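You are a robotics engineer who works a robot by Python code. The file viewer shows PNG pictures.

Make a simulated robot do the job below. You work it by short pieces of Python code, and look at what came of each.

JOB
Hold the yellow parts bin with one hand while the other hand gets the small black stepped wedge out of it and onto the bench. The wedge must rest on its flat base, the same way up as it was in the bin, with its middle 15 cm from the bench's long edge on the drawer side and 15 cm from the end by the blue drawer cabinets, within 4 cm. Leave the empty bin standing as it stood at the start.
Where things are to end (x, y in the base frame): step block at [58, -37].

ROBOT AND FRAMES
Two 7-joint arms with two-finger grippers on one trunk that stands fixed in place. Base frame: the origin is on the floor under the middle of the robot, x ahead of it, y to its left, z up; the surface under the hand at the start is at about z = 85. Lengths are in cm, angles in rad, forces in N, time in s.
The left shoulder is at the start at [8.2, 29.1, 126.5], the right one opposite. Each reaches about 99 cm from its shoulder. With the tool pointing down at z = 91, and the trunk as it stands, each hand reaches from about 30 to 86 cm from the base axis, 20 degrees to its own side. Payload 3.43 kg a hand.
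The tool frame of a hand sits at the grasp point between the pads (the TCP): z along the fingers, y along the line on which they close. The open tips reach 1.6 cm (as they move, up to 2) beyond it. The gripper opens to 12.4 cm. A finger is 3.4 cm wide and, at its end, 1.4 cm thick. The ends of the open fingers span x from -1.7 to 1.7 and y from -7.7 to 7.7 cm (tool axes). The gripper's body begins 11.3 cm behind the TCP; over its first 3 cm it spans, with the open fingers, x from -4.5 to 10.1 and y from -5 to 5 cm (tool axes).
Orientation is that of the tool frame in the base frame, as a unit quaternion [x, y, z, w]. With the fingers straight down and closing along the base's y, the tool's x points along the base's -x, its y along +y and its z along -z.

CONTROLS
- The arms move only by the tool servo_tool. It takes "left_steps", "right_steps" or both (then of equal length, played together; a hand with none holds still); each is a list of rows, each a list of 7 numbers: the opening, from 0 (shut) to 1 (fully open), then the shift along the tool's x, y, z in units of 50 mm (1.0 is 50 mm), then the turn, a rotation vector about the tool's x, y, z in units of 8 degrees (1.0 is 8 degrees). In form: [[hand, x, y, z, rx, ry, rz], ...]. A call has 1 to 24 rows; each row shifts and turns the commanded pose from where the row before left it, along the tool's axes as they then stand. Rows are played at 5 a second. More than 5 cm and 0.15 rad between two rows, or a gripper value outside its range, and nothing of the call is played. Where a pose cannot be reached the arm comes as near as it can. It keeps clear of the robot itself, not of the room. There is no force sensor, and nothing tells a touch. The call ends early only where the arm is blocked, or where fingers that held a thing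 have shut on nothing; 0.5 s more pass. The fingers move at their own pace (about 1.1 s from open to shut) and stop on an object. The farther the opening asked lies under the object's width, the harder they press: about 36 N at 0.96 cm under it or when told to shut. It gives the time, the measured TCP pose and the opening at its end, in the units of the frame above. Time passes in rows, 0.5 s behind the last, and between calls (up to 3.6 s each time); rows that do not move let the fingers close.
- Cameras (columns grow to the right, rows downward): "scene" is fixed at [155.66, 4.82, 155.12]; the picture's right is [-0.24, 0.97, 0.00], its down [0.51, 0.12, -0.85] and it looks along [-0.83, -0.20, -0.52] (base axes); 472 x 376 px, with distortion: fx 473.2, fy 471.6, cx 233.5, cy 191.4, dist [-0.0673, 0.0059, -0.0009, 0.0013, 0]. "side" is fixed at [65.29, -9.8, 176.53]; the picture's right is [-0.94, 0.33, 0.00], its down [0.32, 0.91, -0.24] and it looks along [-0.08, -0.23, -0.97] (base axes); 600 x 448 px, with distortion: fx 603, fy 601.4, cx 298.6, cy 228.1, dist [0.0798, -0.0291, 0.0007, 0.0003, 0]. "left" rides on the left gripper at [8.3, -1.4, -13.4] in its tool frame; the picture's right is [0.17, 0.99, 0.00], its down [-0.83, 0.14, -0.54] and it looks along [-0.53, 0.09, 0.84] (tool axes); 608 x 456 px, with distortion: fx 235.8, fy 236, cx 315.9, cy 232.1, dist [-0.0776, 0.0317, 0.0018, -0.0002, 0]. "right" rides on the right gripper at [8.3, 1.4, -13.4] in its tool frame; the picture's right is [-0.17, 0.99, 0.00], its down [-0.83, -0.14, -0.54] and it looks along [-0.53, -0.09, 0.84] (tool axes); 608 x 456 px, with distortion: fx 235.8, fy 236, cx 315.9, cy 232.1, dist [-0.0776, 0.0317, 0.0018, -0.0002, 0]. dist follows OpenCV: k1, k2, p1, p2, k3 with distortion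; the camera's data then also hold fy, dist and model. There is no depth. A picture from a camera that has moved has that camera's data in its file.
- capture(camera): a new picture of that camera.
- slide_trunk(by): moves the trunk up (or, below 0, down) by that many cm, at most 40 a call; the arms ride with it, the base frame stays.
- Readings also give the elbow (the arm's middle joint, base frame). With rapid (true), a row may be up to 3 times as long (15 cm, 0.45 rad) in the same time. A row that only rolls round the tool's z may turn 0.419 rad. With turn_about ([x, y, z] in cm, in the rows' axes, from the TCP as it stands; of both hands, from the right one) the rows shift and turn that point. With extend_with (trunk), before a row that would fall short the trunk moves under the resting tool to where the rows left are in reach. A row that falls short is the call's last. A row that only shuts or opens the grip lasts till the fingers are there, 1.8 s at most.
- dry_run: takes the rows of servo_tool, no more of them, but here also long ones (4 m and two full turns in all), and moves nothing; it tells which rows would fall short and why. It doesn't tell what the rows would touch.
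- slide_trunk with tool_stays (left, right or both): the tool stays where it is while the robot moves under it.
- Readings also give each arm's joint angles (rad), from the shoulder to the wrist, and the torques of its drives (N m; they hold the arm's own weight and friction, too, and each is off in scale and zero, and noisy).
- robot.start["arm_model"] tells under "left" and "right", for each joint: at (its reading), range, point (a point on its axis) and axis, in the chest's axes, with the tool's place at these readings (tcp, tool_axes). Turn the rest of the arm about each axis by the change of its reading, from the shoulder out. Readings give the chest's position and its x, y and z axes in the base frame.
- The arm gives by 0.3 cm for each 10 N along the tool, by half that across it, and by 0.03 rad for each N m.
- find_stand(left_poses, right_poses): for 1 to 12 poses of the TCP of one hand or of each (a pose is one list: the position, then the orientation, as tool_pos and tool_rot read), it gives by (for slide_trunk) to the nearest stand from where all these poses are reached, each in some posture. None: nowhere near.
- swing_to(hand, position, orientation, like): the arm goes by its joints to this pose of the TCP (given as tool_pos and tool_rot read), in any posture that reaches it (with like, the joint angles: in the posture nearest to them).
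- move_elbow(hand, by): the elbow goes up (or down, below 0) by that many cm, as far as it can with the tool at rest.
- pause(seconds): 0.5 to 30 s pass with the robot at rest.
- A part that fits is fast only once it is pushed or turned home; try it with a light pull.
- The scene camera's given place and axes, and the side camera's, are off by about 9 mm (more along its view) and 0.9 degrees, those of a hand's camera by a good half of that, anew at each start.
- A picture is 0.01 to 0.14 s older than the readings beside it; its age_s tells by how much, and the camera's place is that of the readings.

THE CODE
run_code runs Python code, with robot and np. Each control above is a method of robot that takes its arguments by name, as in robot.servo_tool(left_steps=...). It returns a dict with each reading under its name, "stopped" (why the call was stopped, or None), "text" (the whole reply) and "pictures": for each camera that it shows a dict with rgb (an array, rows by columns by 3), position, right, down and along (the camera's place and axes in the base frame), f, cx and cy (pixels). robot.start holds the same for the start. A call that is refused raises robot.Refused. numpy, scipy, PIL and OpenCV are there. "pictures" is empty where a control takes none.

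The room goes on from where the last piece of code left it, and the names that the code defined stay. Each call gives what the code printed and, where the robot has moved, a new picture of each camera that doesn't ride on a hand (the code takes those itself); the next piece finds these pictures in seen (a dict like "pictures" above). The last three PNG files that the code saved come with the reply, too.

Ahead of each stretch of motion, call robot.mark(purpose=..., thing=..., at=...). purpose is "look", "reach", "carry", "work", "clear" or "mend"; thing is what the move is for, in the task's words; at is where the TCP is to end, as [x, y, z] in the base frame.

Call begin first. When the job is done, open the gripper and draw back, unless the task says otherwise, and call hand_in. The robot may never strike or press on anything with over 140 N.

Request:
begin()

```text
The code runs in /workdir/runs/start0.
time: 0.0
left_tool_pos: [56.11, 2.72, 117.68]
left_tool_rot: [0.0, 1.0, -0.001, 0.001]
left_grip_width: 12.39
left_joint angles: [2.723, 0.014, -1.847, 1.367, -1.459, 0.675, 2.871]
left_joint torques: [23.41, 4.31, 6.23, -6.03, 0.01, 0.06, -0.01]
left_elbow: [39.94, 26.45, 148.78]
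right_tool_pos: [50.63, -40.63, 111.09]
right_tool_rot: [0.0, 1.0, 0.0, 0.001]
right_grip_width: 12.41
right_joint angles: [-0.019, 2.403, 0.555, 1.967, -1.124, 0.567, 2.55]
right_joint torques: [23.42, 9.6, 5.53, -3.44, 0.02, -0.03, -0.02]
right_elbow: [25.84, -53.75, 150.71]
trunk travel left (down, up): [-42.2, 16.9]
chest position: [6.57, 0.01, 127.58]
chest axes: [[0.87, 0.0, -0.493], [0.0, 1.0, 0.0], [0.493, 0.0, 0.87]]
at 0 s; pictures: scene, side
```

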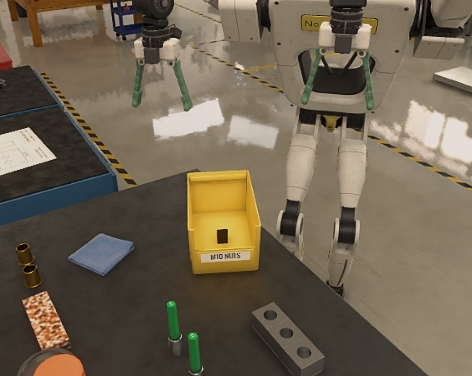

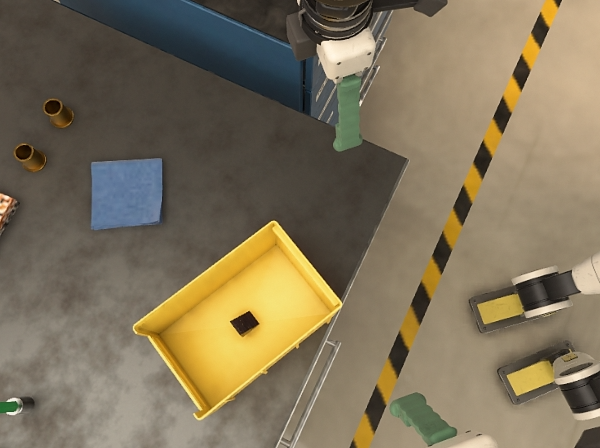

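```python
from PIL import Image
import cv2
print(robot.start.keys())
print(robot.start['arm_model'])
P={}
for c in ['scene','side','left','right']:
    r=robot.capture(camera=c)
    P[c]=r['pictures'][c]
    print(c,{k:v for k,v in P[c].items() if k!='rgb'})
def up(p,box,s,name):
    im=Image.fromarray(p['rgb']).crop(box)
    im=im.resize((im.width*s,im.height*s),Image.BICUBIC); im.save(name)
up(P['side'],(120,200,360,440),4,'a.png')
up(P['scene'],(170,155,290,285),7,'b.png')
Image.fromarray(np.hstack([P['left']['rgb'],P['right']['rgb']])).save('c.png')
```

```text
dict_keys(['stopped', 'text', 'time', 'left_tool_pos', 'left_tool_rot', 'left_grip_width', 'left_joint angles', 'left_joint torques', 'left_elbow', 'right_tool_pos', 'right_tool_rot', 'right_grip_width', 'right_joint angles', 'right_joint torques', 'right_elbow', 'trunk travel left (down, up)', 'chest position', 'chest axes', 'pictures', 'arm_model'])
{'left': {'at': [2.72359, 0.01379, -1.84691, 1.36624, -1.45997, 0.67492, 2.87072], 'range': [[-1.15192, 2.96706], [-0.40143, 2.56563], [-2.56563, 2.56563], [0.03491, 2.51327], [-1.46608, 1.46608], [-2.00713, 2.00713], [-3.00197, 3.00197]], 'point': [[2.0, 21.6, 0.0], [2.0, 29.1, 0.0], [6.69, 29.26, 10.55], [18.44, 26.54, 34.85], [28.67, 1.39, 40.23], [35.96, 2.73, 37.17], [38.68, 2.73, 32.39]], 'axis': [[0.0, -1.0, 0.0], [-0.9139, 0.0, 0.406], [-0.406, -0.0139, -0.9138], [0.8777, 0.2726, -0.3941], [-0.3458, -0.2089, -0.9147], [-0.2325, 0.9636, -0.1322], [-0.4936, 0.0002, 0.8697]], 'slides': [False, False, False, False, False, False, False], 'tcp': [48.06, 2.73, 15.86], 'tool_axes': [[-0.8697, 0.0001, -0.4936], [0.0001, 1.0, -0.0001], [0.4936, -0.0002, -0.8697]]}, 'right': {'at': [-0.02007, 2.40332, 0.55536, 1.96699, -1.12417, 0.56671, 2.5501], 'range': [[-1.15192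, 2.96706], [-0.40143, 2.56563], [-2.56563, 2.56563], [0.03491, 2.51327], [-1.46608, 1.46608], [-2.00713, 2.00713], [-3.00197, 3.00197]], 'point': [[2.0, -21.61, 0.0], [2.0, -29.1, 0.0], [2.17, -36.87, 8.54], [5.32, -53.74, 29.54], [28.0, -38.22, 32.87], [34.45, -40.62, 28.74], [37.17, -40.62, 23.96]], 'axis': [[0.0, -1.0, 0.0], [-0.9998, 0.0, 0.02], [0.0148, -0.673, 0.7395], [-0.5156, 0.6285, 0.5823], [0.3443, -0.4704, 0.8125], [0.485, 0.8301, 0.2751], [0.4934, 0.0, -0.8698]], 'slides': [False, False, False, False, False, False, False], 'tcp': [46.54, -40.63, 7.43], 'tool_axes': [[-0.8698, 0.0, -0.4934], [0.0, 1.0, 0.0], [0.4934, 0.0, -0.8698]]}}
scene {'position': array([155.66,   4.82, 155.12]), 'right': array([-0.2369,  0.9715,  0.    ]), 'down': array([ 0.5081,  0.1239, -0.8523]), 'along': array([-0.8281, -0.2019, -0.523 ]), 'f': 473.2, 'cx': 233.5, 'cy': 191.4, 'fy': 471.6, 'dist': array([-0.0673,  0.0059, -0.0009,  0.0013,  0.    ]), 'model': 'radial', 'age_s': 0.044}
side {'position': array([ 65.29,  -9.8 , 176.53]), 'right': array([-0.9429,  0.3332,  0.    ]), 'down': array([ 0.3233,  0.9148, -0.2422]), 'along': array([-0.0807, -0.2284, -0.9702]), 'f': 603.0, 'cx': 298.6, 'cy': 228.1, 'fy': 601.4, 'dist': array([ 0.0798, -0.0291,  0.0007,  0.0003,  0.    ]), 'model': 'radial', 'age_s': 0.016}
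left {'position': array([ 47.88,   1.46, 131.1 ]), 'right': array([-1.650e-01,  9.863e-01,  2.000e-04]), 'down': array([0.8307, 0.1388, 0.5391]), 'along': array([ 0.5317,  0.0892, -0.8422]), 'f': 235.8, 'cx': 315.9, 'cy': 232.1, 'fy': 236.0, 'dist': array([-0.0776,  0.0317,  0.0018, -0.0002,  0.    ]), 'model': 'radial', 'age_s': 0.019}
right {'position': array([ 42.29, -39.26, 124.45]), 'right': array([0.166 , 0.9862, 0.0016]), 'down': array([ 0.8303, -0.1406,  0.5392]), 'along': array([ 0.532 , -0.0882, -0.8421]), 'f': 235.8, 'cx': 315.9, 'cy': 232.1, 'fy': 236.0, 'dist': array([-0.0776,  0.0317,  0.0018, -0.0002,  0.    ]), 'model': 'radial', 'age_s': 0.031}
at 0 s; pictures: a.png, b.png, c.png
```

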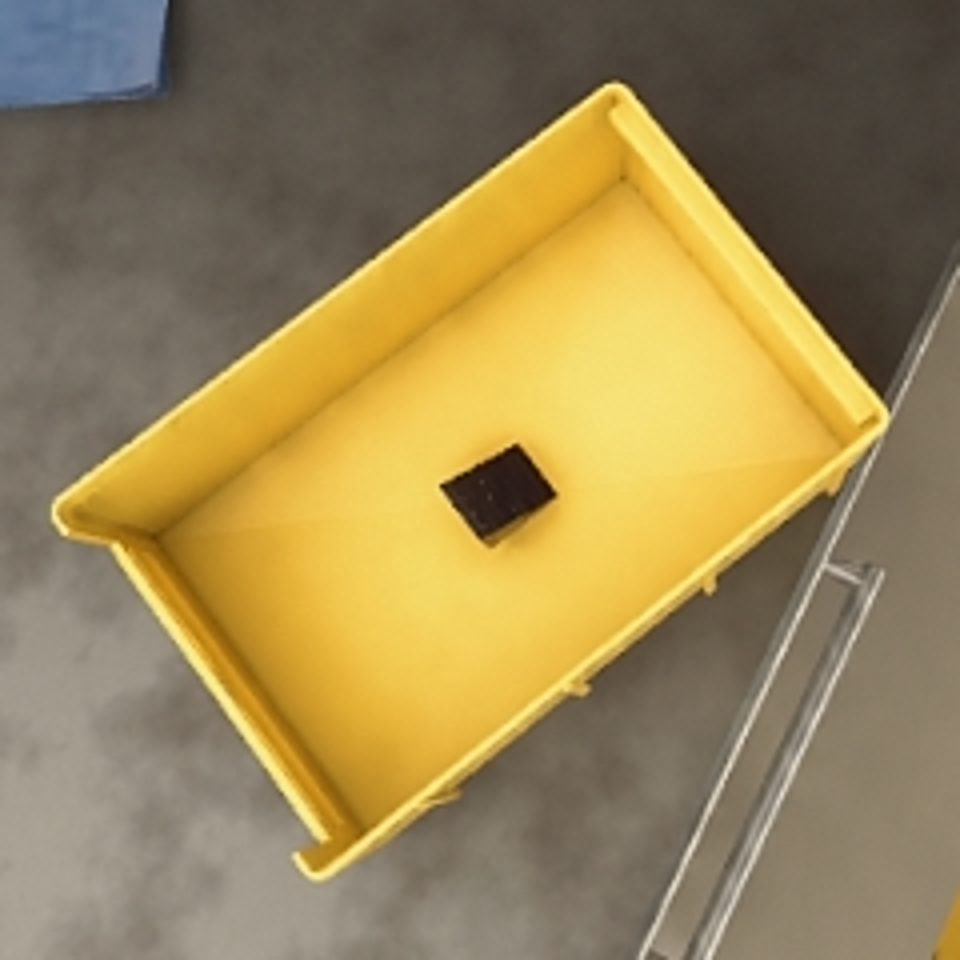

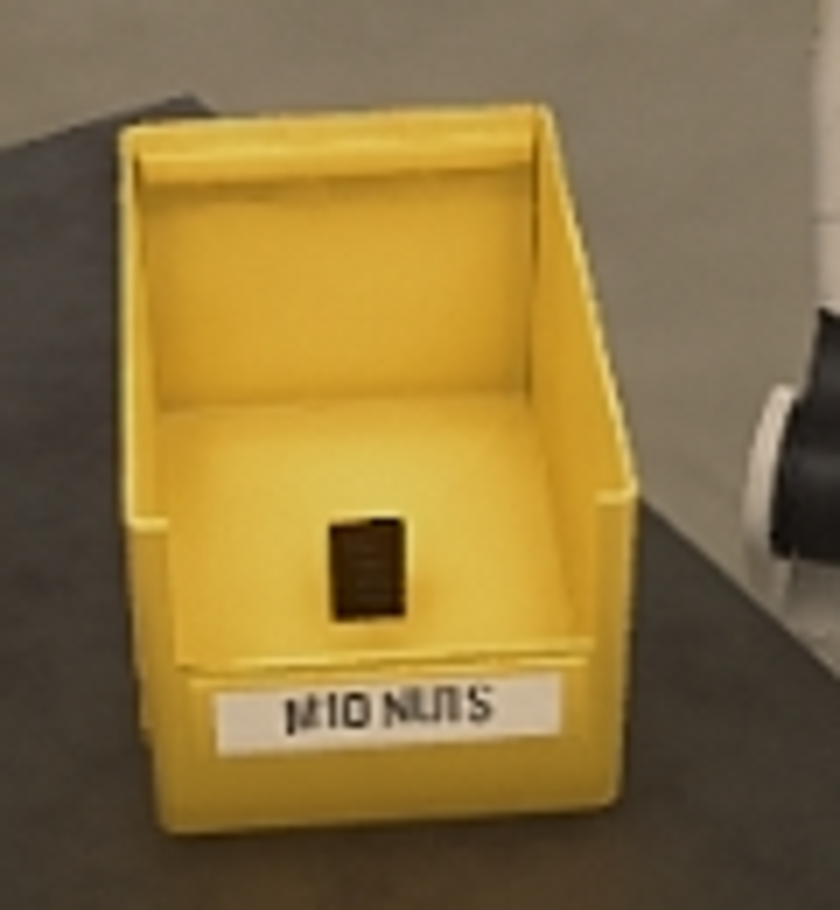

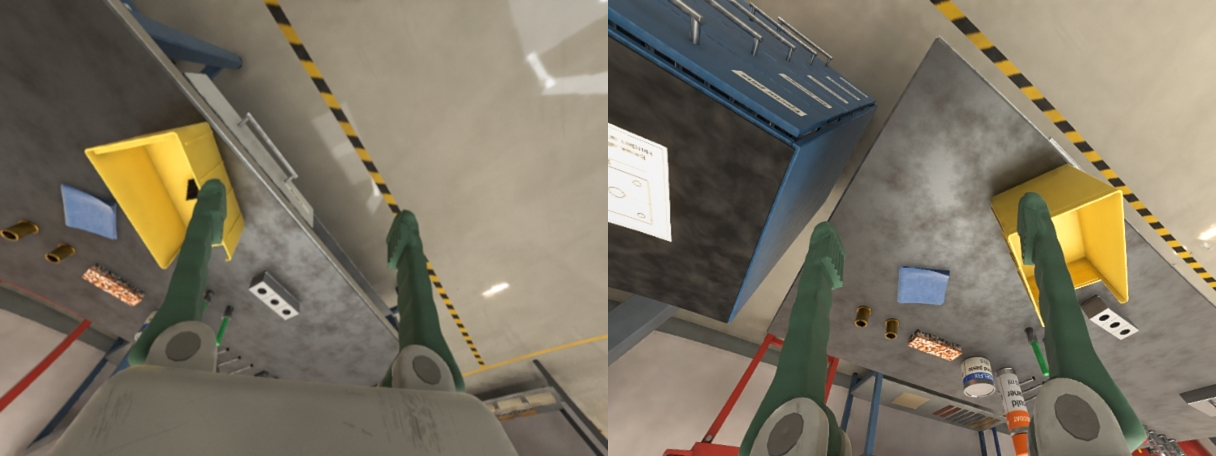

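```python
def ray(p,u,v):
    K=np.array([[p['f'],0,p['cx']],[0,p.get('fy',p['f']),p['cy']],[0,0,1.]])
    n=cv2.undistortPointsIter(np.array([[[u,v]]],float),K,np.array(p['dist'],float),None,None,(3,100,1e-9))[0,0]
    d=n[0]*np.array(p['right'])+n[1]*np.array(p['down'])+np.array(p['along'])
    return np.array(p['position'],float),d/np.linalg.norm(d)
def onz(p,u,v,z):
    o,d=ray(p,u,v); return o+d*(z-o[2])/d[2]
def proj(p,X):
    X=np.atleast_2d(X).astype(float)-p['position']
    C=np.stack([X@p['right'],X@p['down'],X@p['along']],1)
    K=np.array([[p['f'],0,p['cx']],[0,p.get('fy',p['f']),p['cy']],[0,0,1.]])
    return cv2.projectPoints(C,np.zeros(3),np.zeros(3),K,np.array(p['dist'],float))[0][:,0]
def tri(*obs):
    A=np.zeros((3,3));b=np.zeros(3);R=[]
    for p,u,v in obs:
        o,d=ray(p,u,v);M=np.eye(3)-np.outer(d,d);A+=M;b+=M@o;R.append((o,M))
    X=np.linalg.solve(A,b)
    return X.round(2),[round(float(np.linalg.norm(M@(X-o))),2) for o,M in R]
S=lambda x,y:(P['side'],120+(x+.5)/4-.5,200+(y+.5)/4-.5)
C=lambda x,y:(P['scene'],170+(x+.5)/7-.5,155+(y+.5)/7-.5)
print('back -y top',tri(S(616,88),C(125,132)))
print('back +y top',tri(S(884,416),C(545,106)))
print('front -y top',tri(S(56,510),C(132,524)))
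print('front +y top',tri(S(315,876),C(633,494)))
print('floor back -y',tri(S(625,178),C(160,412)))
print('floor back +y',tri(S(848,452),C(530,394)))
print('wedge top -y',tri(S(517,443),C(329,521)))
print('wedge top +y',tri(S(556,494),C(404,517)))
print('wedge low -y',tri(S(440,487),C(333,623)))
print('wedge low +y',tri(S(490,547),C(406,617)))
print('bench corner',tri((P['side'],408,159),C(188,94)), tri((P['side'],408,159),C(188,94),(P['right'],938-608,37)))
up(P['side'],(220,300,270,350),18,'a.png')
up(P['left'],(70,100,270,300),5,'b.png')
up(P['right'],(360,140,540,340),5,'c.png')
```

```text
back -y top (array([ 61.65, -29.74,  99.2 ]), [0.2, 0.2])
back +y top (array([ 57.07, -16.26,  99.55]), [0.51, 0.51])
front -y top (array([ 82.8 , -22.59,  98.73]), [0.27, 0.27])
front +y top (array([78.26, -9.03, 98.92]), [0.51, 0.51])
floor back -y (array([ 61.9 , -29.11,  87.81]), [0.36, 0.36])
floor back +y (array([ 57.52, -16.53,  87.72]), [0.51, 0.51])
wedge top -y (array([ 68.79, -20.84,  89.22]), [0.36, 0.36])
wedge top +y (array([ 68.03, -18.53,  89.26]), [0.47, 0.47])
wedge low -y (array([ 71.96, -20.18,  87.44]), [0.67, 0.67])
wedge low +y (array([ 70.95, -17.73,  87.34]), [0.47, 0.47])
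bench corner (array([ 38.01, -35.43,  87.39]), [0.18, 0.18]) (array([ 37.36, -35.97,  86.68]), [0.45, 0.52, 0.56])
at 0 s; pictures: a.png, b.png, c.png
```

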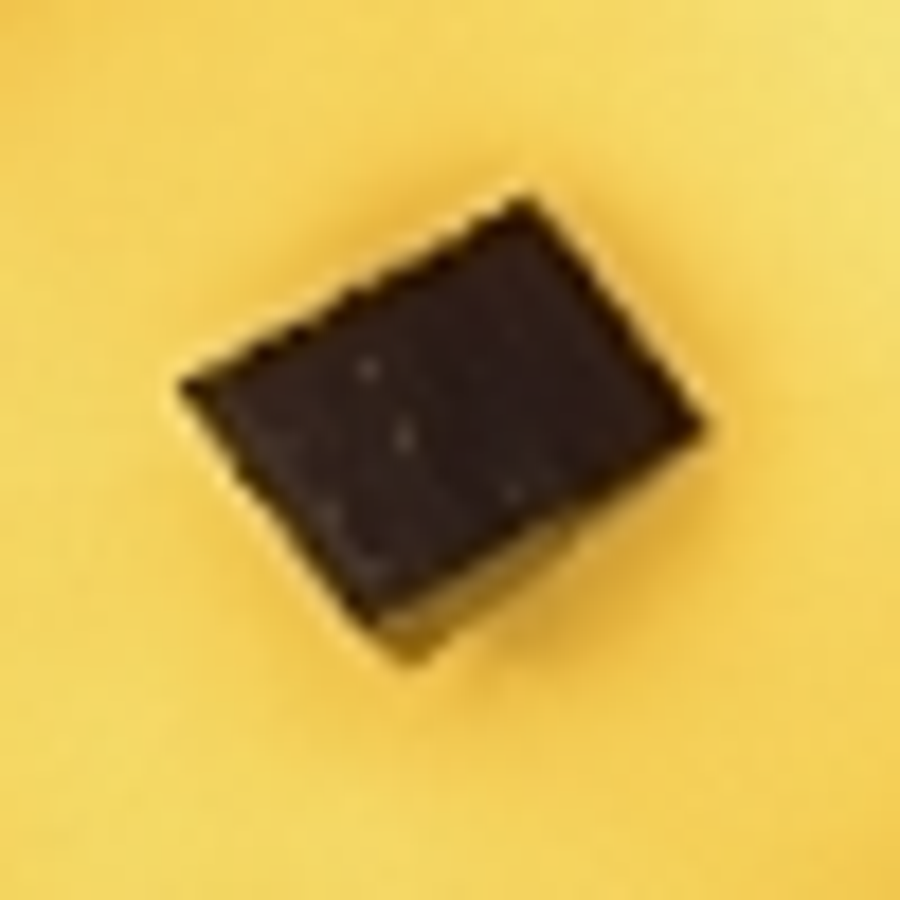

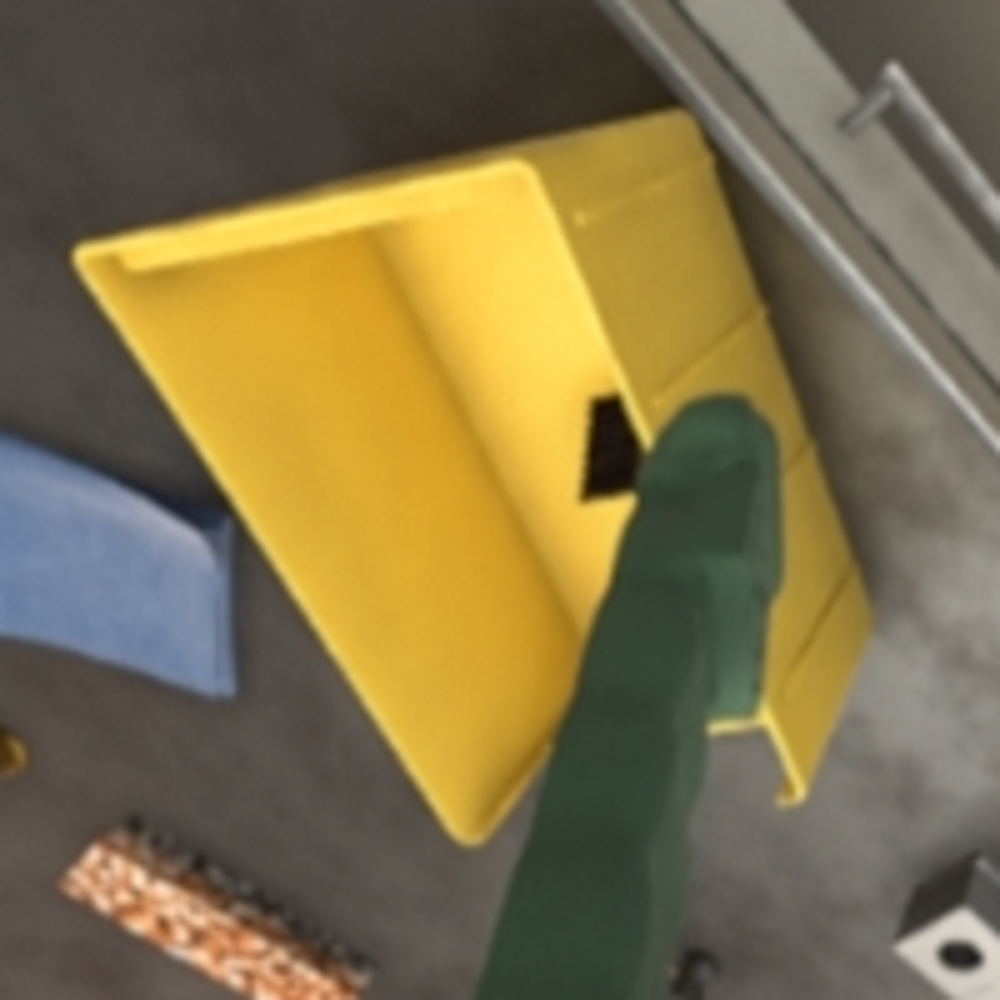

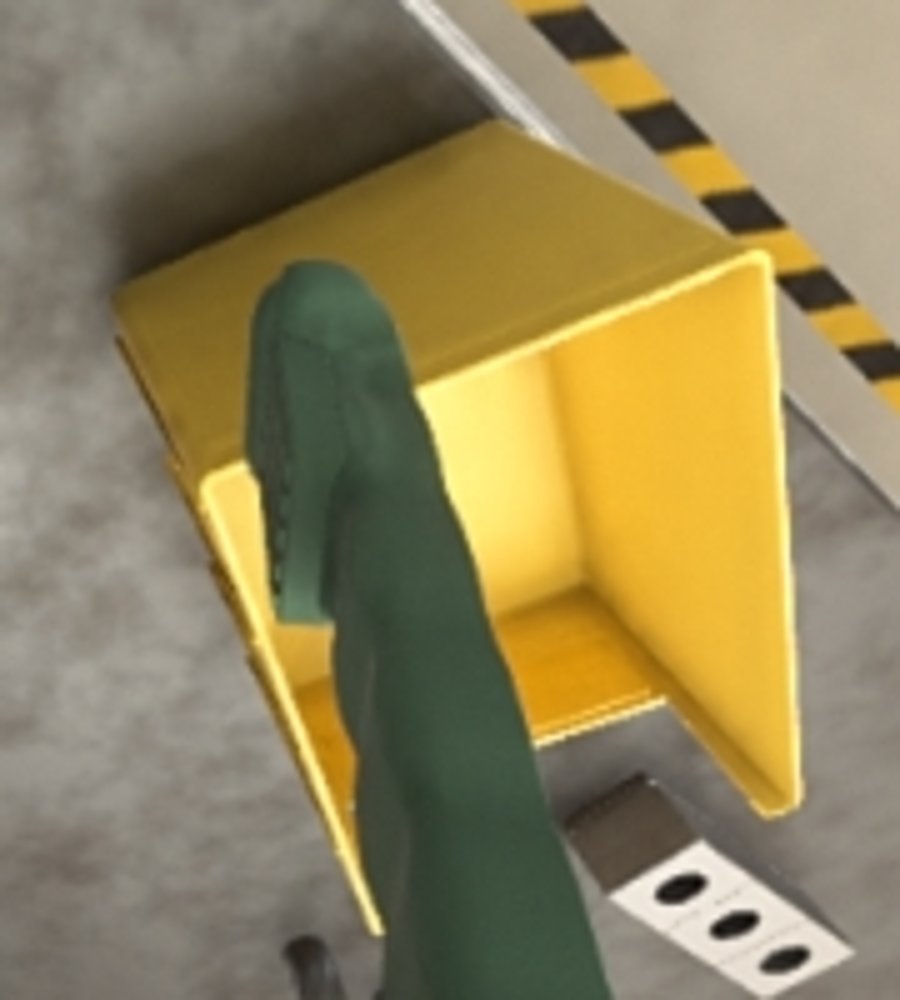

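```python
up(P['left'],(0,100,320,340),4,'a.png')
up(P['right'],(230,20,550,380),4,'b.png')
im=Image.new('RGB',(1400,1500))
a=Image.fromarray(P['scene']['rgb']).crop((0,200,350,376)).resize((1400,704),Image.BICUBIC)
b=Image.fromarray(P['side']['rgb']).crop((0,60,350,259)).resize((1400,796),Image.BICUBIC)
im.paste(a,(0,0));im.paste(b,(0,704));im.save('c.png')
```

```text
at 0 s; pictures: a.png, b.png, c.png
```

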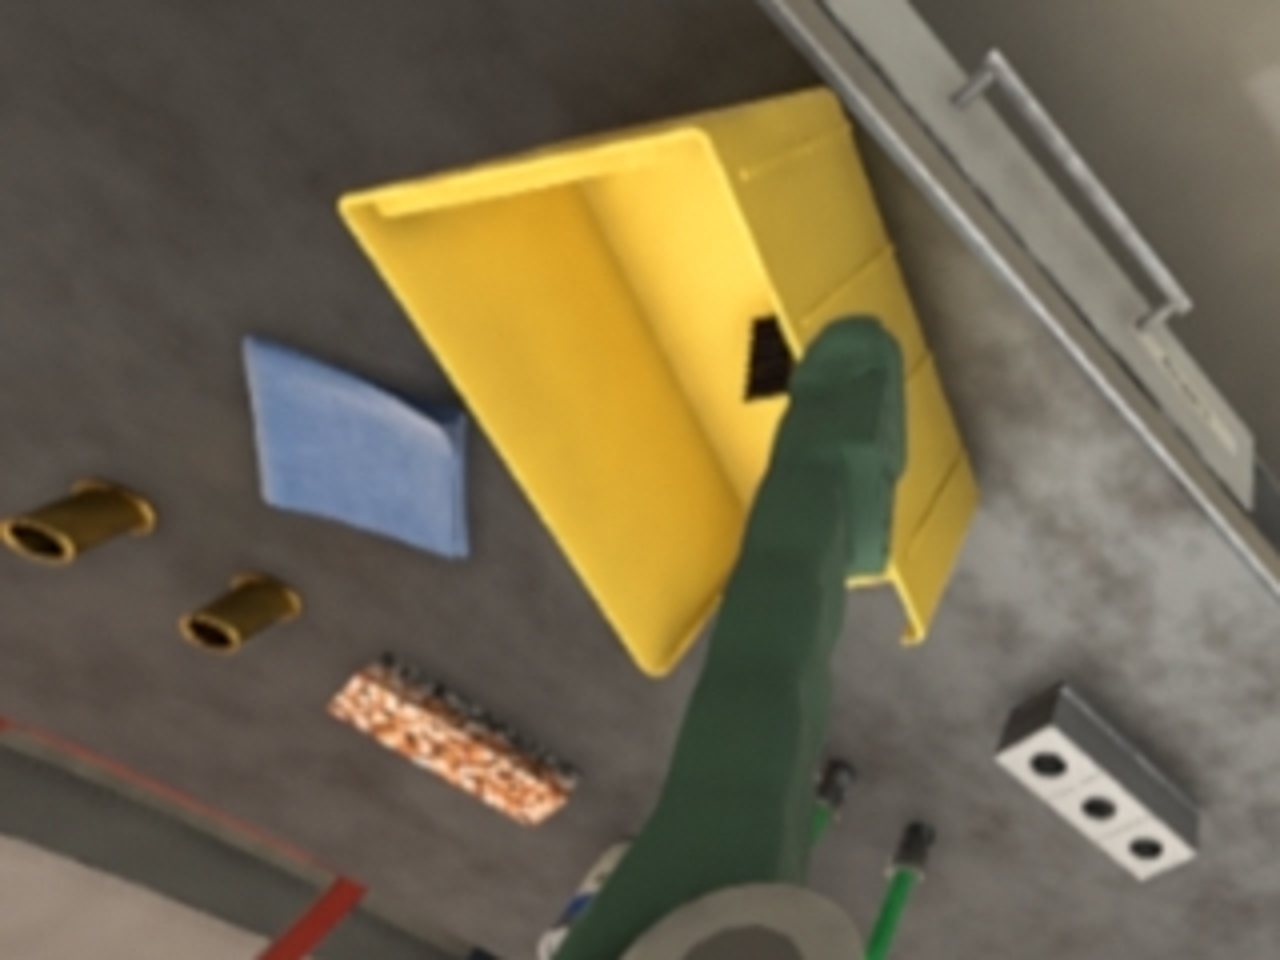

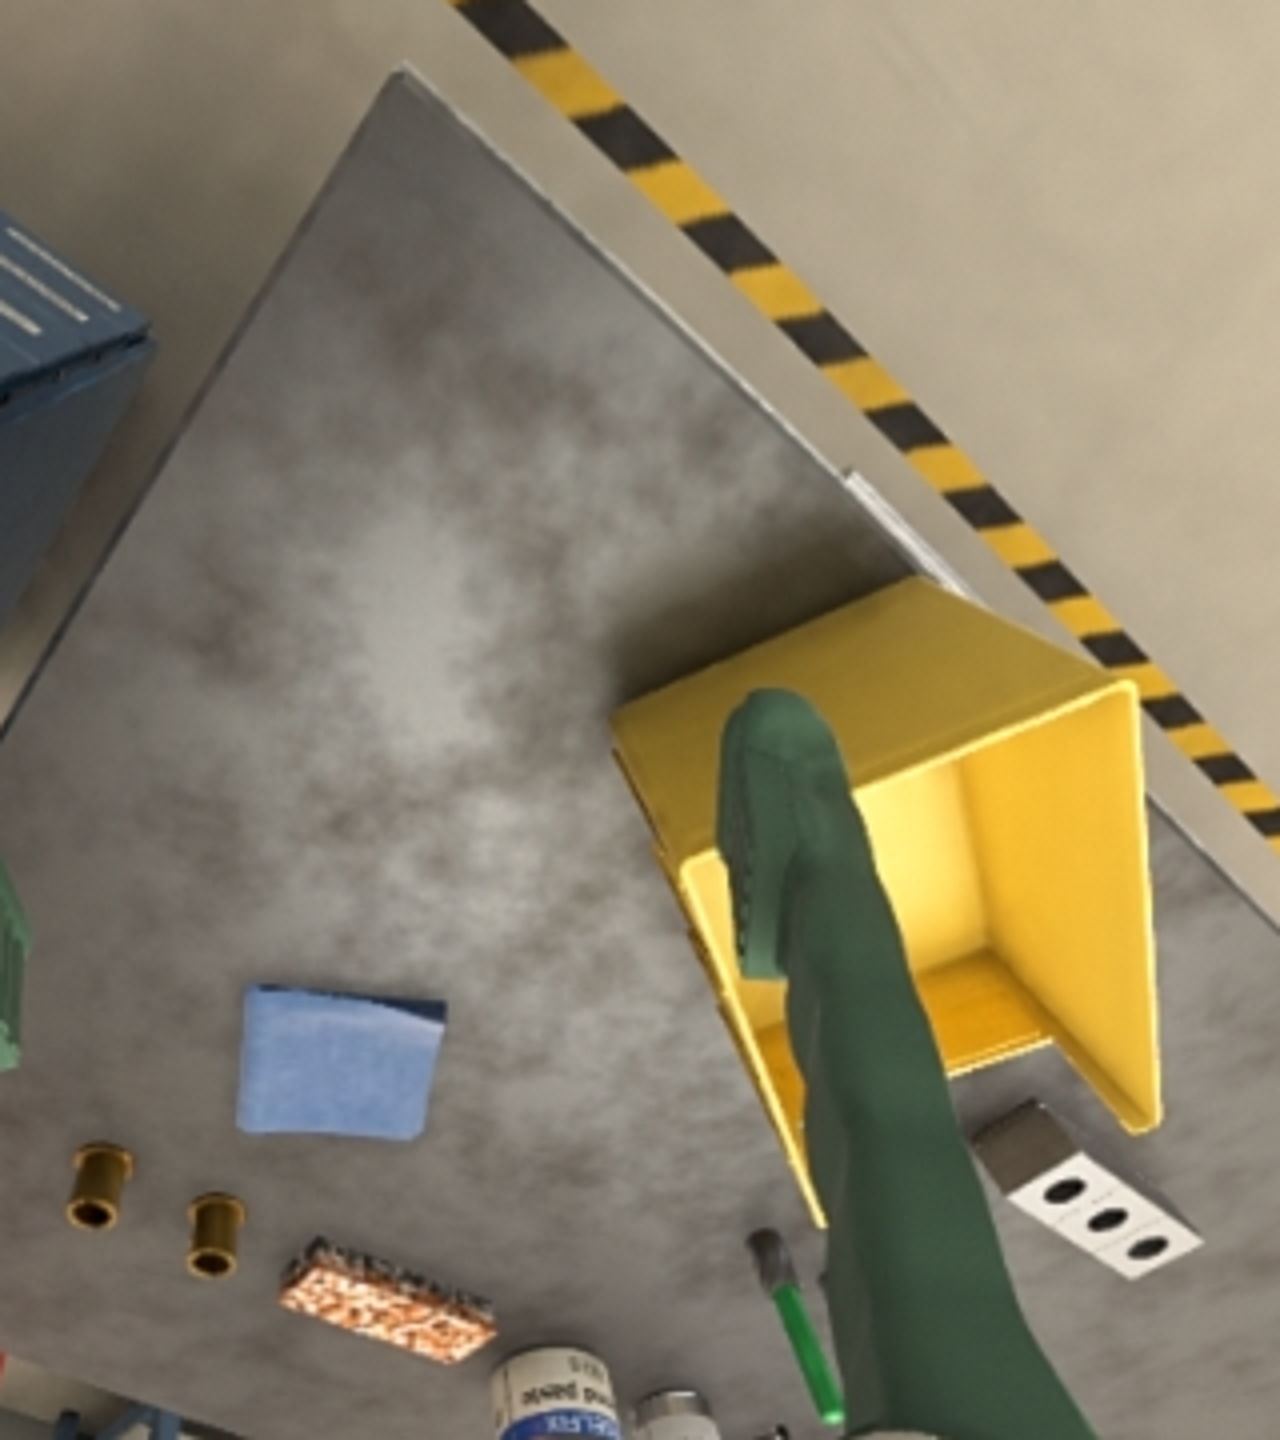

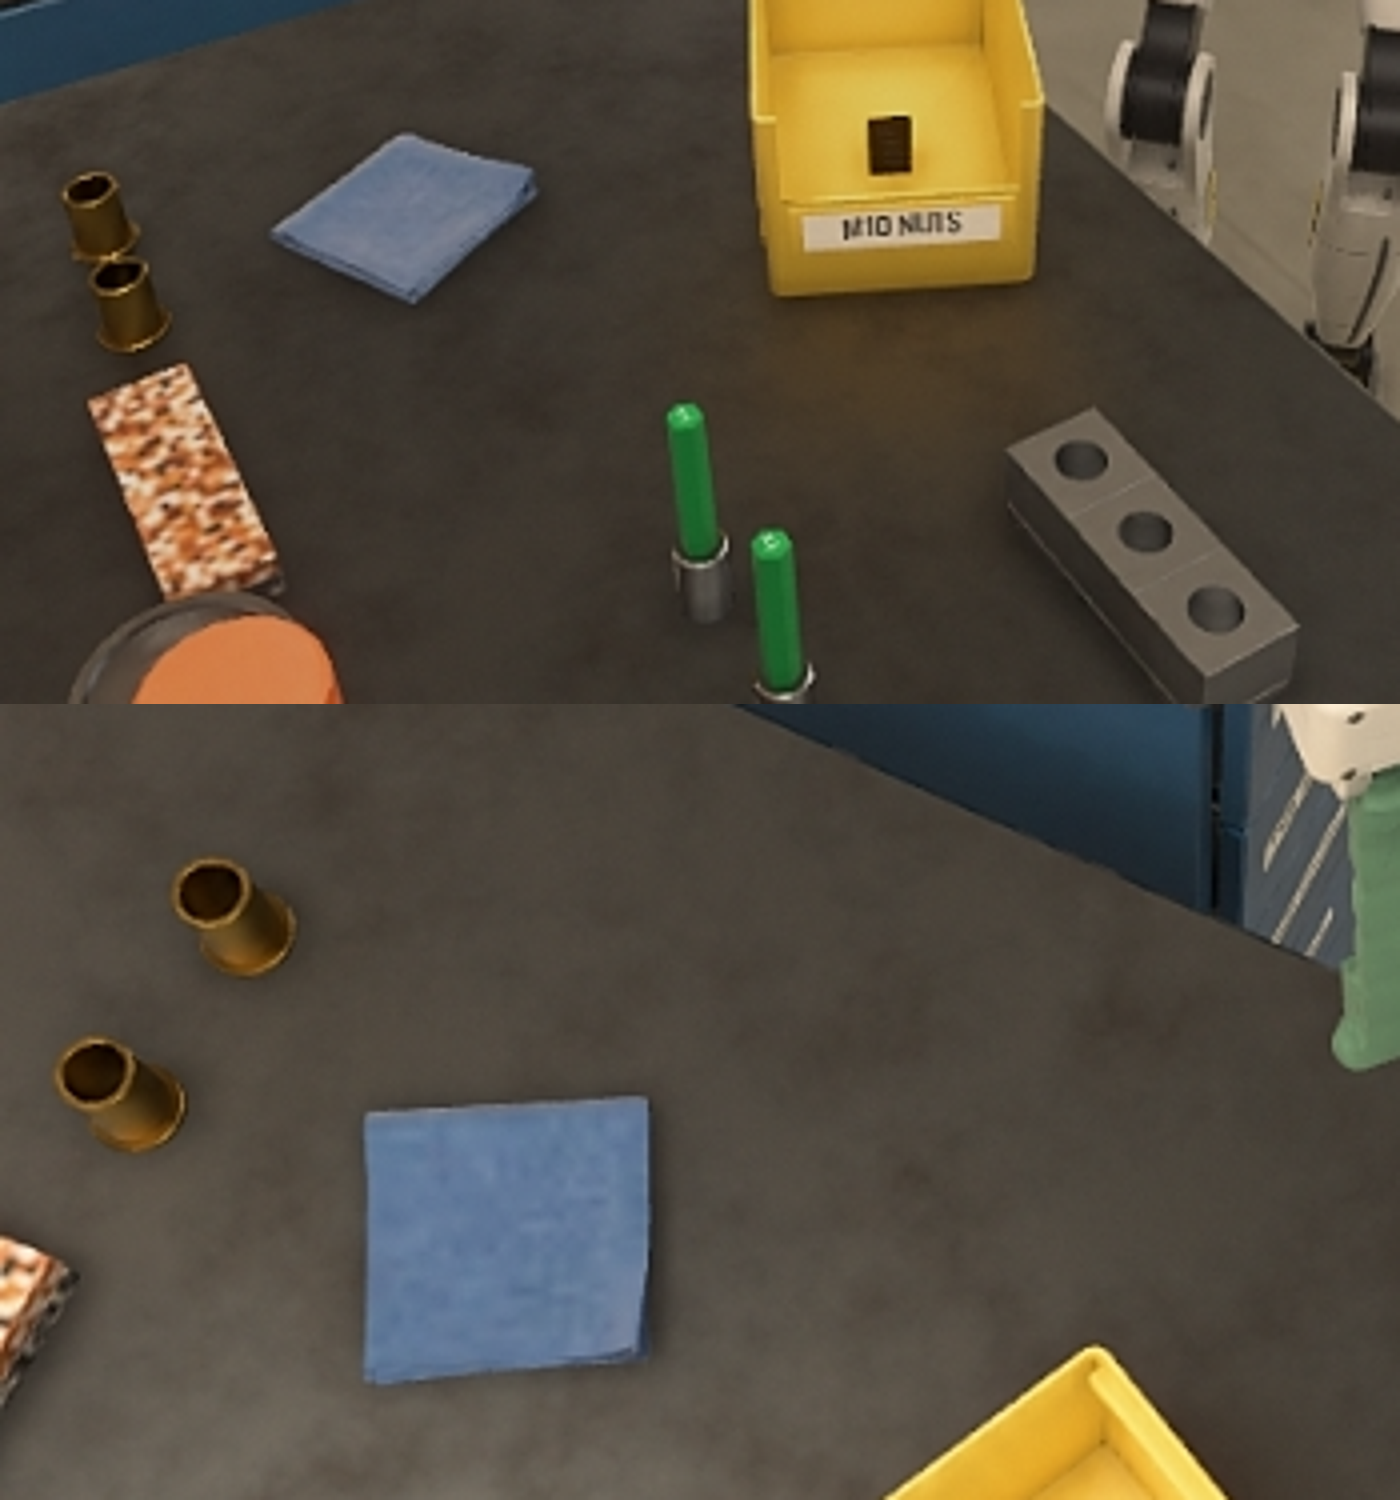

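```python
from scipy.optimize import least_squares
from scipy.spatial.transform import Rotation as Rot, Slerp
PIC={k+'0':(k,P[k]) for k in P}
OBS=[]
def add(pic,org,s,d):
    for n,(x,y) in d.items(): OBS.append((pic,n,org[0]+(x+.5)/s-.5,org[1]+(y+.5)/s-.5))
add('side0',(120,200),4,dict(bm=(616,87),bp=(885,416),fm=(56,510),fp=(316,877),flbm=(625,178),flbp=(848,452),flfm=(158,537)))
add('side0',(220,300),18,dict(wlm=(527,190),wlp=(712,428),wtm=(175,385),wtp=(372,630),wbp=(410,668)))
add('scene0',(170,155),7,dict(bm=(125,132),bp=(545,106),fm=(132,524),fp=(633,494),flbm=(160,412),flbp=(530,394),wtm=(329,523),wtp=(404,519),wbm=(333,623),wbp=(406,617),corner=(188,94),ofm=(163,836),ofp=(620,803)))
add('left0',(70,100),5,dict(bm=(78,256),bp=(527,165),fm=(470,843),fp=(802,797),obp=(690,112),ofp=(873,625),wlm=(590,398),wtm=(581,503)))
add('right0',(360,140),5,dict(bm=(205,483),bp=(765,257),fp=(798,805),obm=(110,298),obp=(497,119)))
add('left0',(0,100),4,dict(b1=(38,540),b2=(210,632),h1=(1048,765),h2=(1098,807),h3=(1146,848),c1=(246,338),c2=(265,501),c3=(467,555)))
add('right0',(230,20),4,dict(b1=(92,1213),b2=(211,1262),h1=(1064,1191),h2=(1107,1219),h3=(1148,1248),c1=(248,988),c2=(238,1132),corner=(400,68)))
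add('scene0',(0,200),4,dict(b1=(91,189),b2=(119,274),h1=(1081,460),h2=(1145,531),h3=(1216,609),c1=(406,133),c2=(272,233),c3=(414,303)))
add('side0',(0,60-176),4,dict(b1=(211,892),b2=(95,1072),c1=(647,1098),c2=(365,1114),c3=(366,1385)))
OBS.append(('side0','corner',408,159))
def corr(p,c):
    A=np.stack([p['right'],p['down'],p['along']],1)
    q=dict(p);q['position']=p['position']+A@c[:3]
    B=A@Rot.from_rotvec(c[3:]).as_matrix()
    q['right'],q['down'],q['along']=B.T;return q
cams=['scene','side','left','right']
def BA(extra=None):
    names=sorted({o[1] for o in OBS if sum(1 for q in OBS if q[1]==o[1])>1})
    X0=np.array([tri(*[(PIC[o[0]][1],o[2],o[3]) for o in OBS if o[1]==n])[0] for n in names])
    def f(x,show=False):
        c={k:x[6*i:6*i+6] for i,k in enumerate(cams)};X=dict(zip(names,x[24:].reshape(-1,3)));r=[]
        for k in cams:
            s=1 if k in('scene','side') else .55
            r+=list(c[k]/(s*np.array([.5,.5,.8,.009,.009,.009])))
        for pn,(k,p) in PIC.items():
            oo=[o for o in OBS if o[0]==pn and o[1] in X]
            if not oo: continue
            e=proj(corr(p,c[k]),[X[o[1]] for o in oo])-np.array([o[2:] for o in oo])
            if show: print(pn,{o[1]:round(float(np.linalg.norm(a)),1) for o,a in zip(oo,e)})
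            r+=list(e.ravel()/.5)
        for g in (['bm','bp','fm','fp'],['h1','h2','h3'],['b1','b2'],['corner','obp','ofp'],['flbm','flbp','wbp']):
            z=np.array([X[n][2] for n in g]);r+=list((z-z.mean())/.1)
        if extra: r+=list(extra(c,X))
        return np.array(r)
    s=least_squares(f,np.r_[np.zeros(24),X0.ravel()],loss='soft_l1',f_scale=2,x_scale='jac')
    f(s.x,True)
    return {k:s.x[6*i:6*i+6] for i,k in enumerate(cams)},dict(zip(names,s.x[24:].reshape(-1,3)))
np.set_printoptions(precision=3,suppress=True)
CC,X=BA()
for k in CC:print(k,CC[k])
for k in X:print(k,X[k].round(2))
```

```text
scene0 {'bm': 0.5, 'bp': 0.4, 'fm': 0.8, 'fp': 0.2, 'flbm': 0.4, 'flbp': 0.2, 'wtm': 0.3, 'wtp': 0.1, 'wbp': 0.3, 'corner': 1.1, 'ofp': 0.6, 'b1': 0.2, 'b2': 0.2, 'h1': 0.1, 'h2': 0.1, 'h3': 0.1, 'c1': 0.5, 'c2': 0.5, 'c3': 0.3}
side0 {'bm': 0.6, 'bp': 0.6, 'fm': 0.5, 'fp': 0.2, 'flbm': 0.1, 'flbp': 0.1, 'wlm': 0.1, 'wtm': 0.3, 'wtp': 0.1, 'wbp': 0.1, 'b1': 0.2, 'b2': 0.3, 'c1': 0.3, 'c2': 0.4, 'c3': 0.6, 'corner': 0.4}
left0 {'bm': 0.2, 'bp': 0.5, 'fm': 1.3, 'fp': 0.2, 'obp': 0.1, 'ofp': 0.7, 'wlm': 0.1, 'wtm': 0.4, 'b1': 0.0, 'b2': 0.2, 'h1': 0.3, 'h2': 0.3, 'h3': 0.2, 'c1': 0.4, 'c2': 0.5, 'c3': 0.5}
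right0 {'bm': 0.1, 'bp': 0.4, 'fp': 0.3, 'obp': 0.2, 'b1': 0.3, 'b2': 0.4, 'h1': 0.1, 'h2': 0.2, 'h3': 0.1, 'c1': 0.4, 'c2': 0.7, 'corner': 0.1}
scene [-0.602  0.255  0.783 -0.007 -0.005  0.009]
side [-0.049 -0.026 -0.216  0.004  0.003  0.001]
left [ 0.057  0.519 -0.724 -0.     0.001 -0.005]
right [ 0.041 -0.451  0.396 -0.004  0.001 -0.005]
b1 [ 87.19 -61.8   89.21]
b2 [ 93.1  -55.99  89.18]
bm [ 61.31 -30.72  97.67]
bp [ 56.65 -17.06  97.75]
c1 [ 74.18 -49.58  85.81]
c2 [ 84.79 -52.49  86.08]
c3 [ 87.68 -42.09  85.42]
corner [ 37.03 -36.54  85.4 ]
flbm [ 61.55 -30.18  85.97]
flbp [ 57.13 -17.42  85.92]
fm [ 82.95 -23.28  97.65]
fp [78.29 -9.69 97.66]
h1 [94.53 -4.52 89.67]
h2 [97.99 -1.05 89.64]
h3 [101.57   2.48  89.65]
obp [ 56.92 -17.31  85.45]
ofp [ 78.04 -10.01  85.46]
wbp [ 70.85 -18.55  85.88]
wlm [ 68.69 -21.94  85.95]
wtm [ 71.61 -20.89  89.8 ]
wtp [ 70.78 -18.56  89.83]
at 0 s; pictures: none, as the robot has not moved
```

```python
up(P['scene'],(110,0,400,125),5,'a.png')
up(P['side'],(270,0,460,165),5,'b.png')
up(P['side'],(255,212,350,325),9,'c.png')
yaw=np.radians(18.9);U=np.array([np.cos(yaw),np.sin(yaw),0]);V=np.array([-U[1],U[0],0]);Z=np.array([0,0,1.])
def frame(z,y): 
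    z=z/np.linalg.norm(z);y=y-z*(y@z);y/=np.linalg.norm(y);return Rot.from_matrix(np.stack([np.cross(y,z),y,z],1))
th=np.radians(35);RL=frame(-Z*np.cos(th)-V*np.sin(th),U)
ph=np.radians(20);RR=frame(-Z*np.cos(ph)-U*np.sin(ph),V)
pL=(X['bm']+X['bp'])/2+2.6*V+.35*U;pL[2]=96.0
W=(X['wlm']+X['wbp'])/2
pR=W+.6*U;pR[2]=88.4
ST=robot.start
def pose(h): return np.array(ST[h+'_tool_pos'],float),Rot.from_quat(ST[h+'_tool_rot'])
def rows(p0,R0,path):
    out=[]
    for g,p,R in path:
        out.append([float(g)]+list(R0.inv().apply(p-p0)/5)+list((R0.inv()*R).as_rotvec()/np.radians(8)));p0,R0=p,R
    return out
RP=Rot.from_rotvec(Z*np.radians(-22))*RR
pP=np.array([58.6,-37,88.])
print(pL,pR)
print(robot.dry_run(left_steps=rows(*pose('left'),[(.4,pL-RL.apply([0,0,7]),RL),(.4,pL,RL)]))['text'])
print(robot.dry_run(right_steps=rows(*pose('right'),[(.4,pR+Z*15,RR),(.4,pR,RR),(.4,pR+Z*15,RR),(.4,pP+Z*15,RP),(.4,pP,RP)]))['text'])
print(robot.find_stand(left_poses=[list(pL)+list(RL.as_quat())],right_poses=[list(pR)+list(RR.as_quat()),list(pP)+list(RP.as_quat())])['text'])
```

```text
[ 58.472 -21.316  96.   ] [ 70.335 -20.054  88.4  ]
left hand would fall short: row 2 (row 2: the arm would meet the robot's body; short by 3.3 cm and 0.0 rad; another posture of the arm reaches the last pose; with extend_with the robot looks for a place from which the rows are in reach)
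right hand would fall short: row 1, 2, 3, 4, 5 (row 1: joint 2, 5 at its end (1 is at the shoulder); short by 19.1 cm and 0.314 rad; another posture of the arm reaches the last pose; with extend_with the robot looks for a place from which the rows are in reach)
by: None
at 0 s; pictures: scene, side, a.png, b.png, c.png
```

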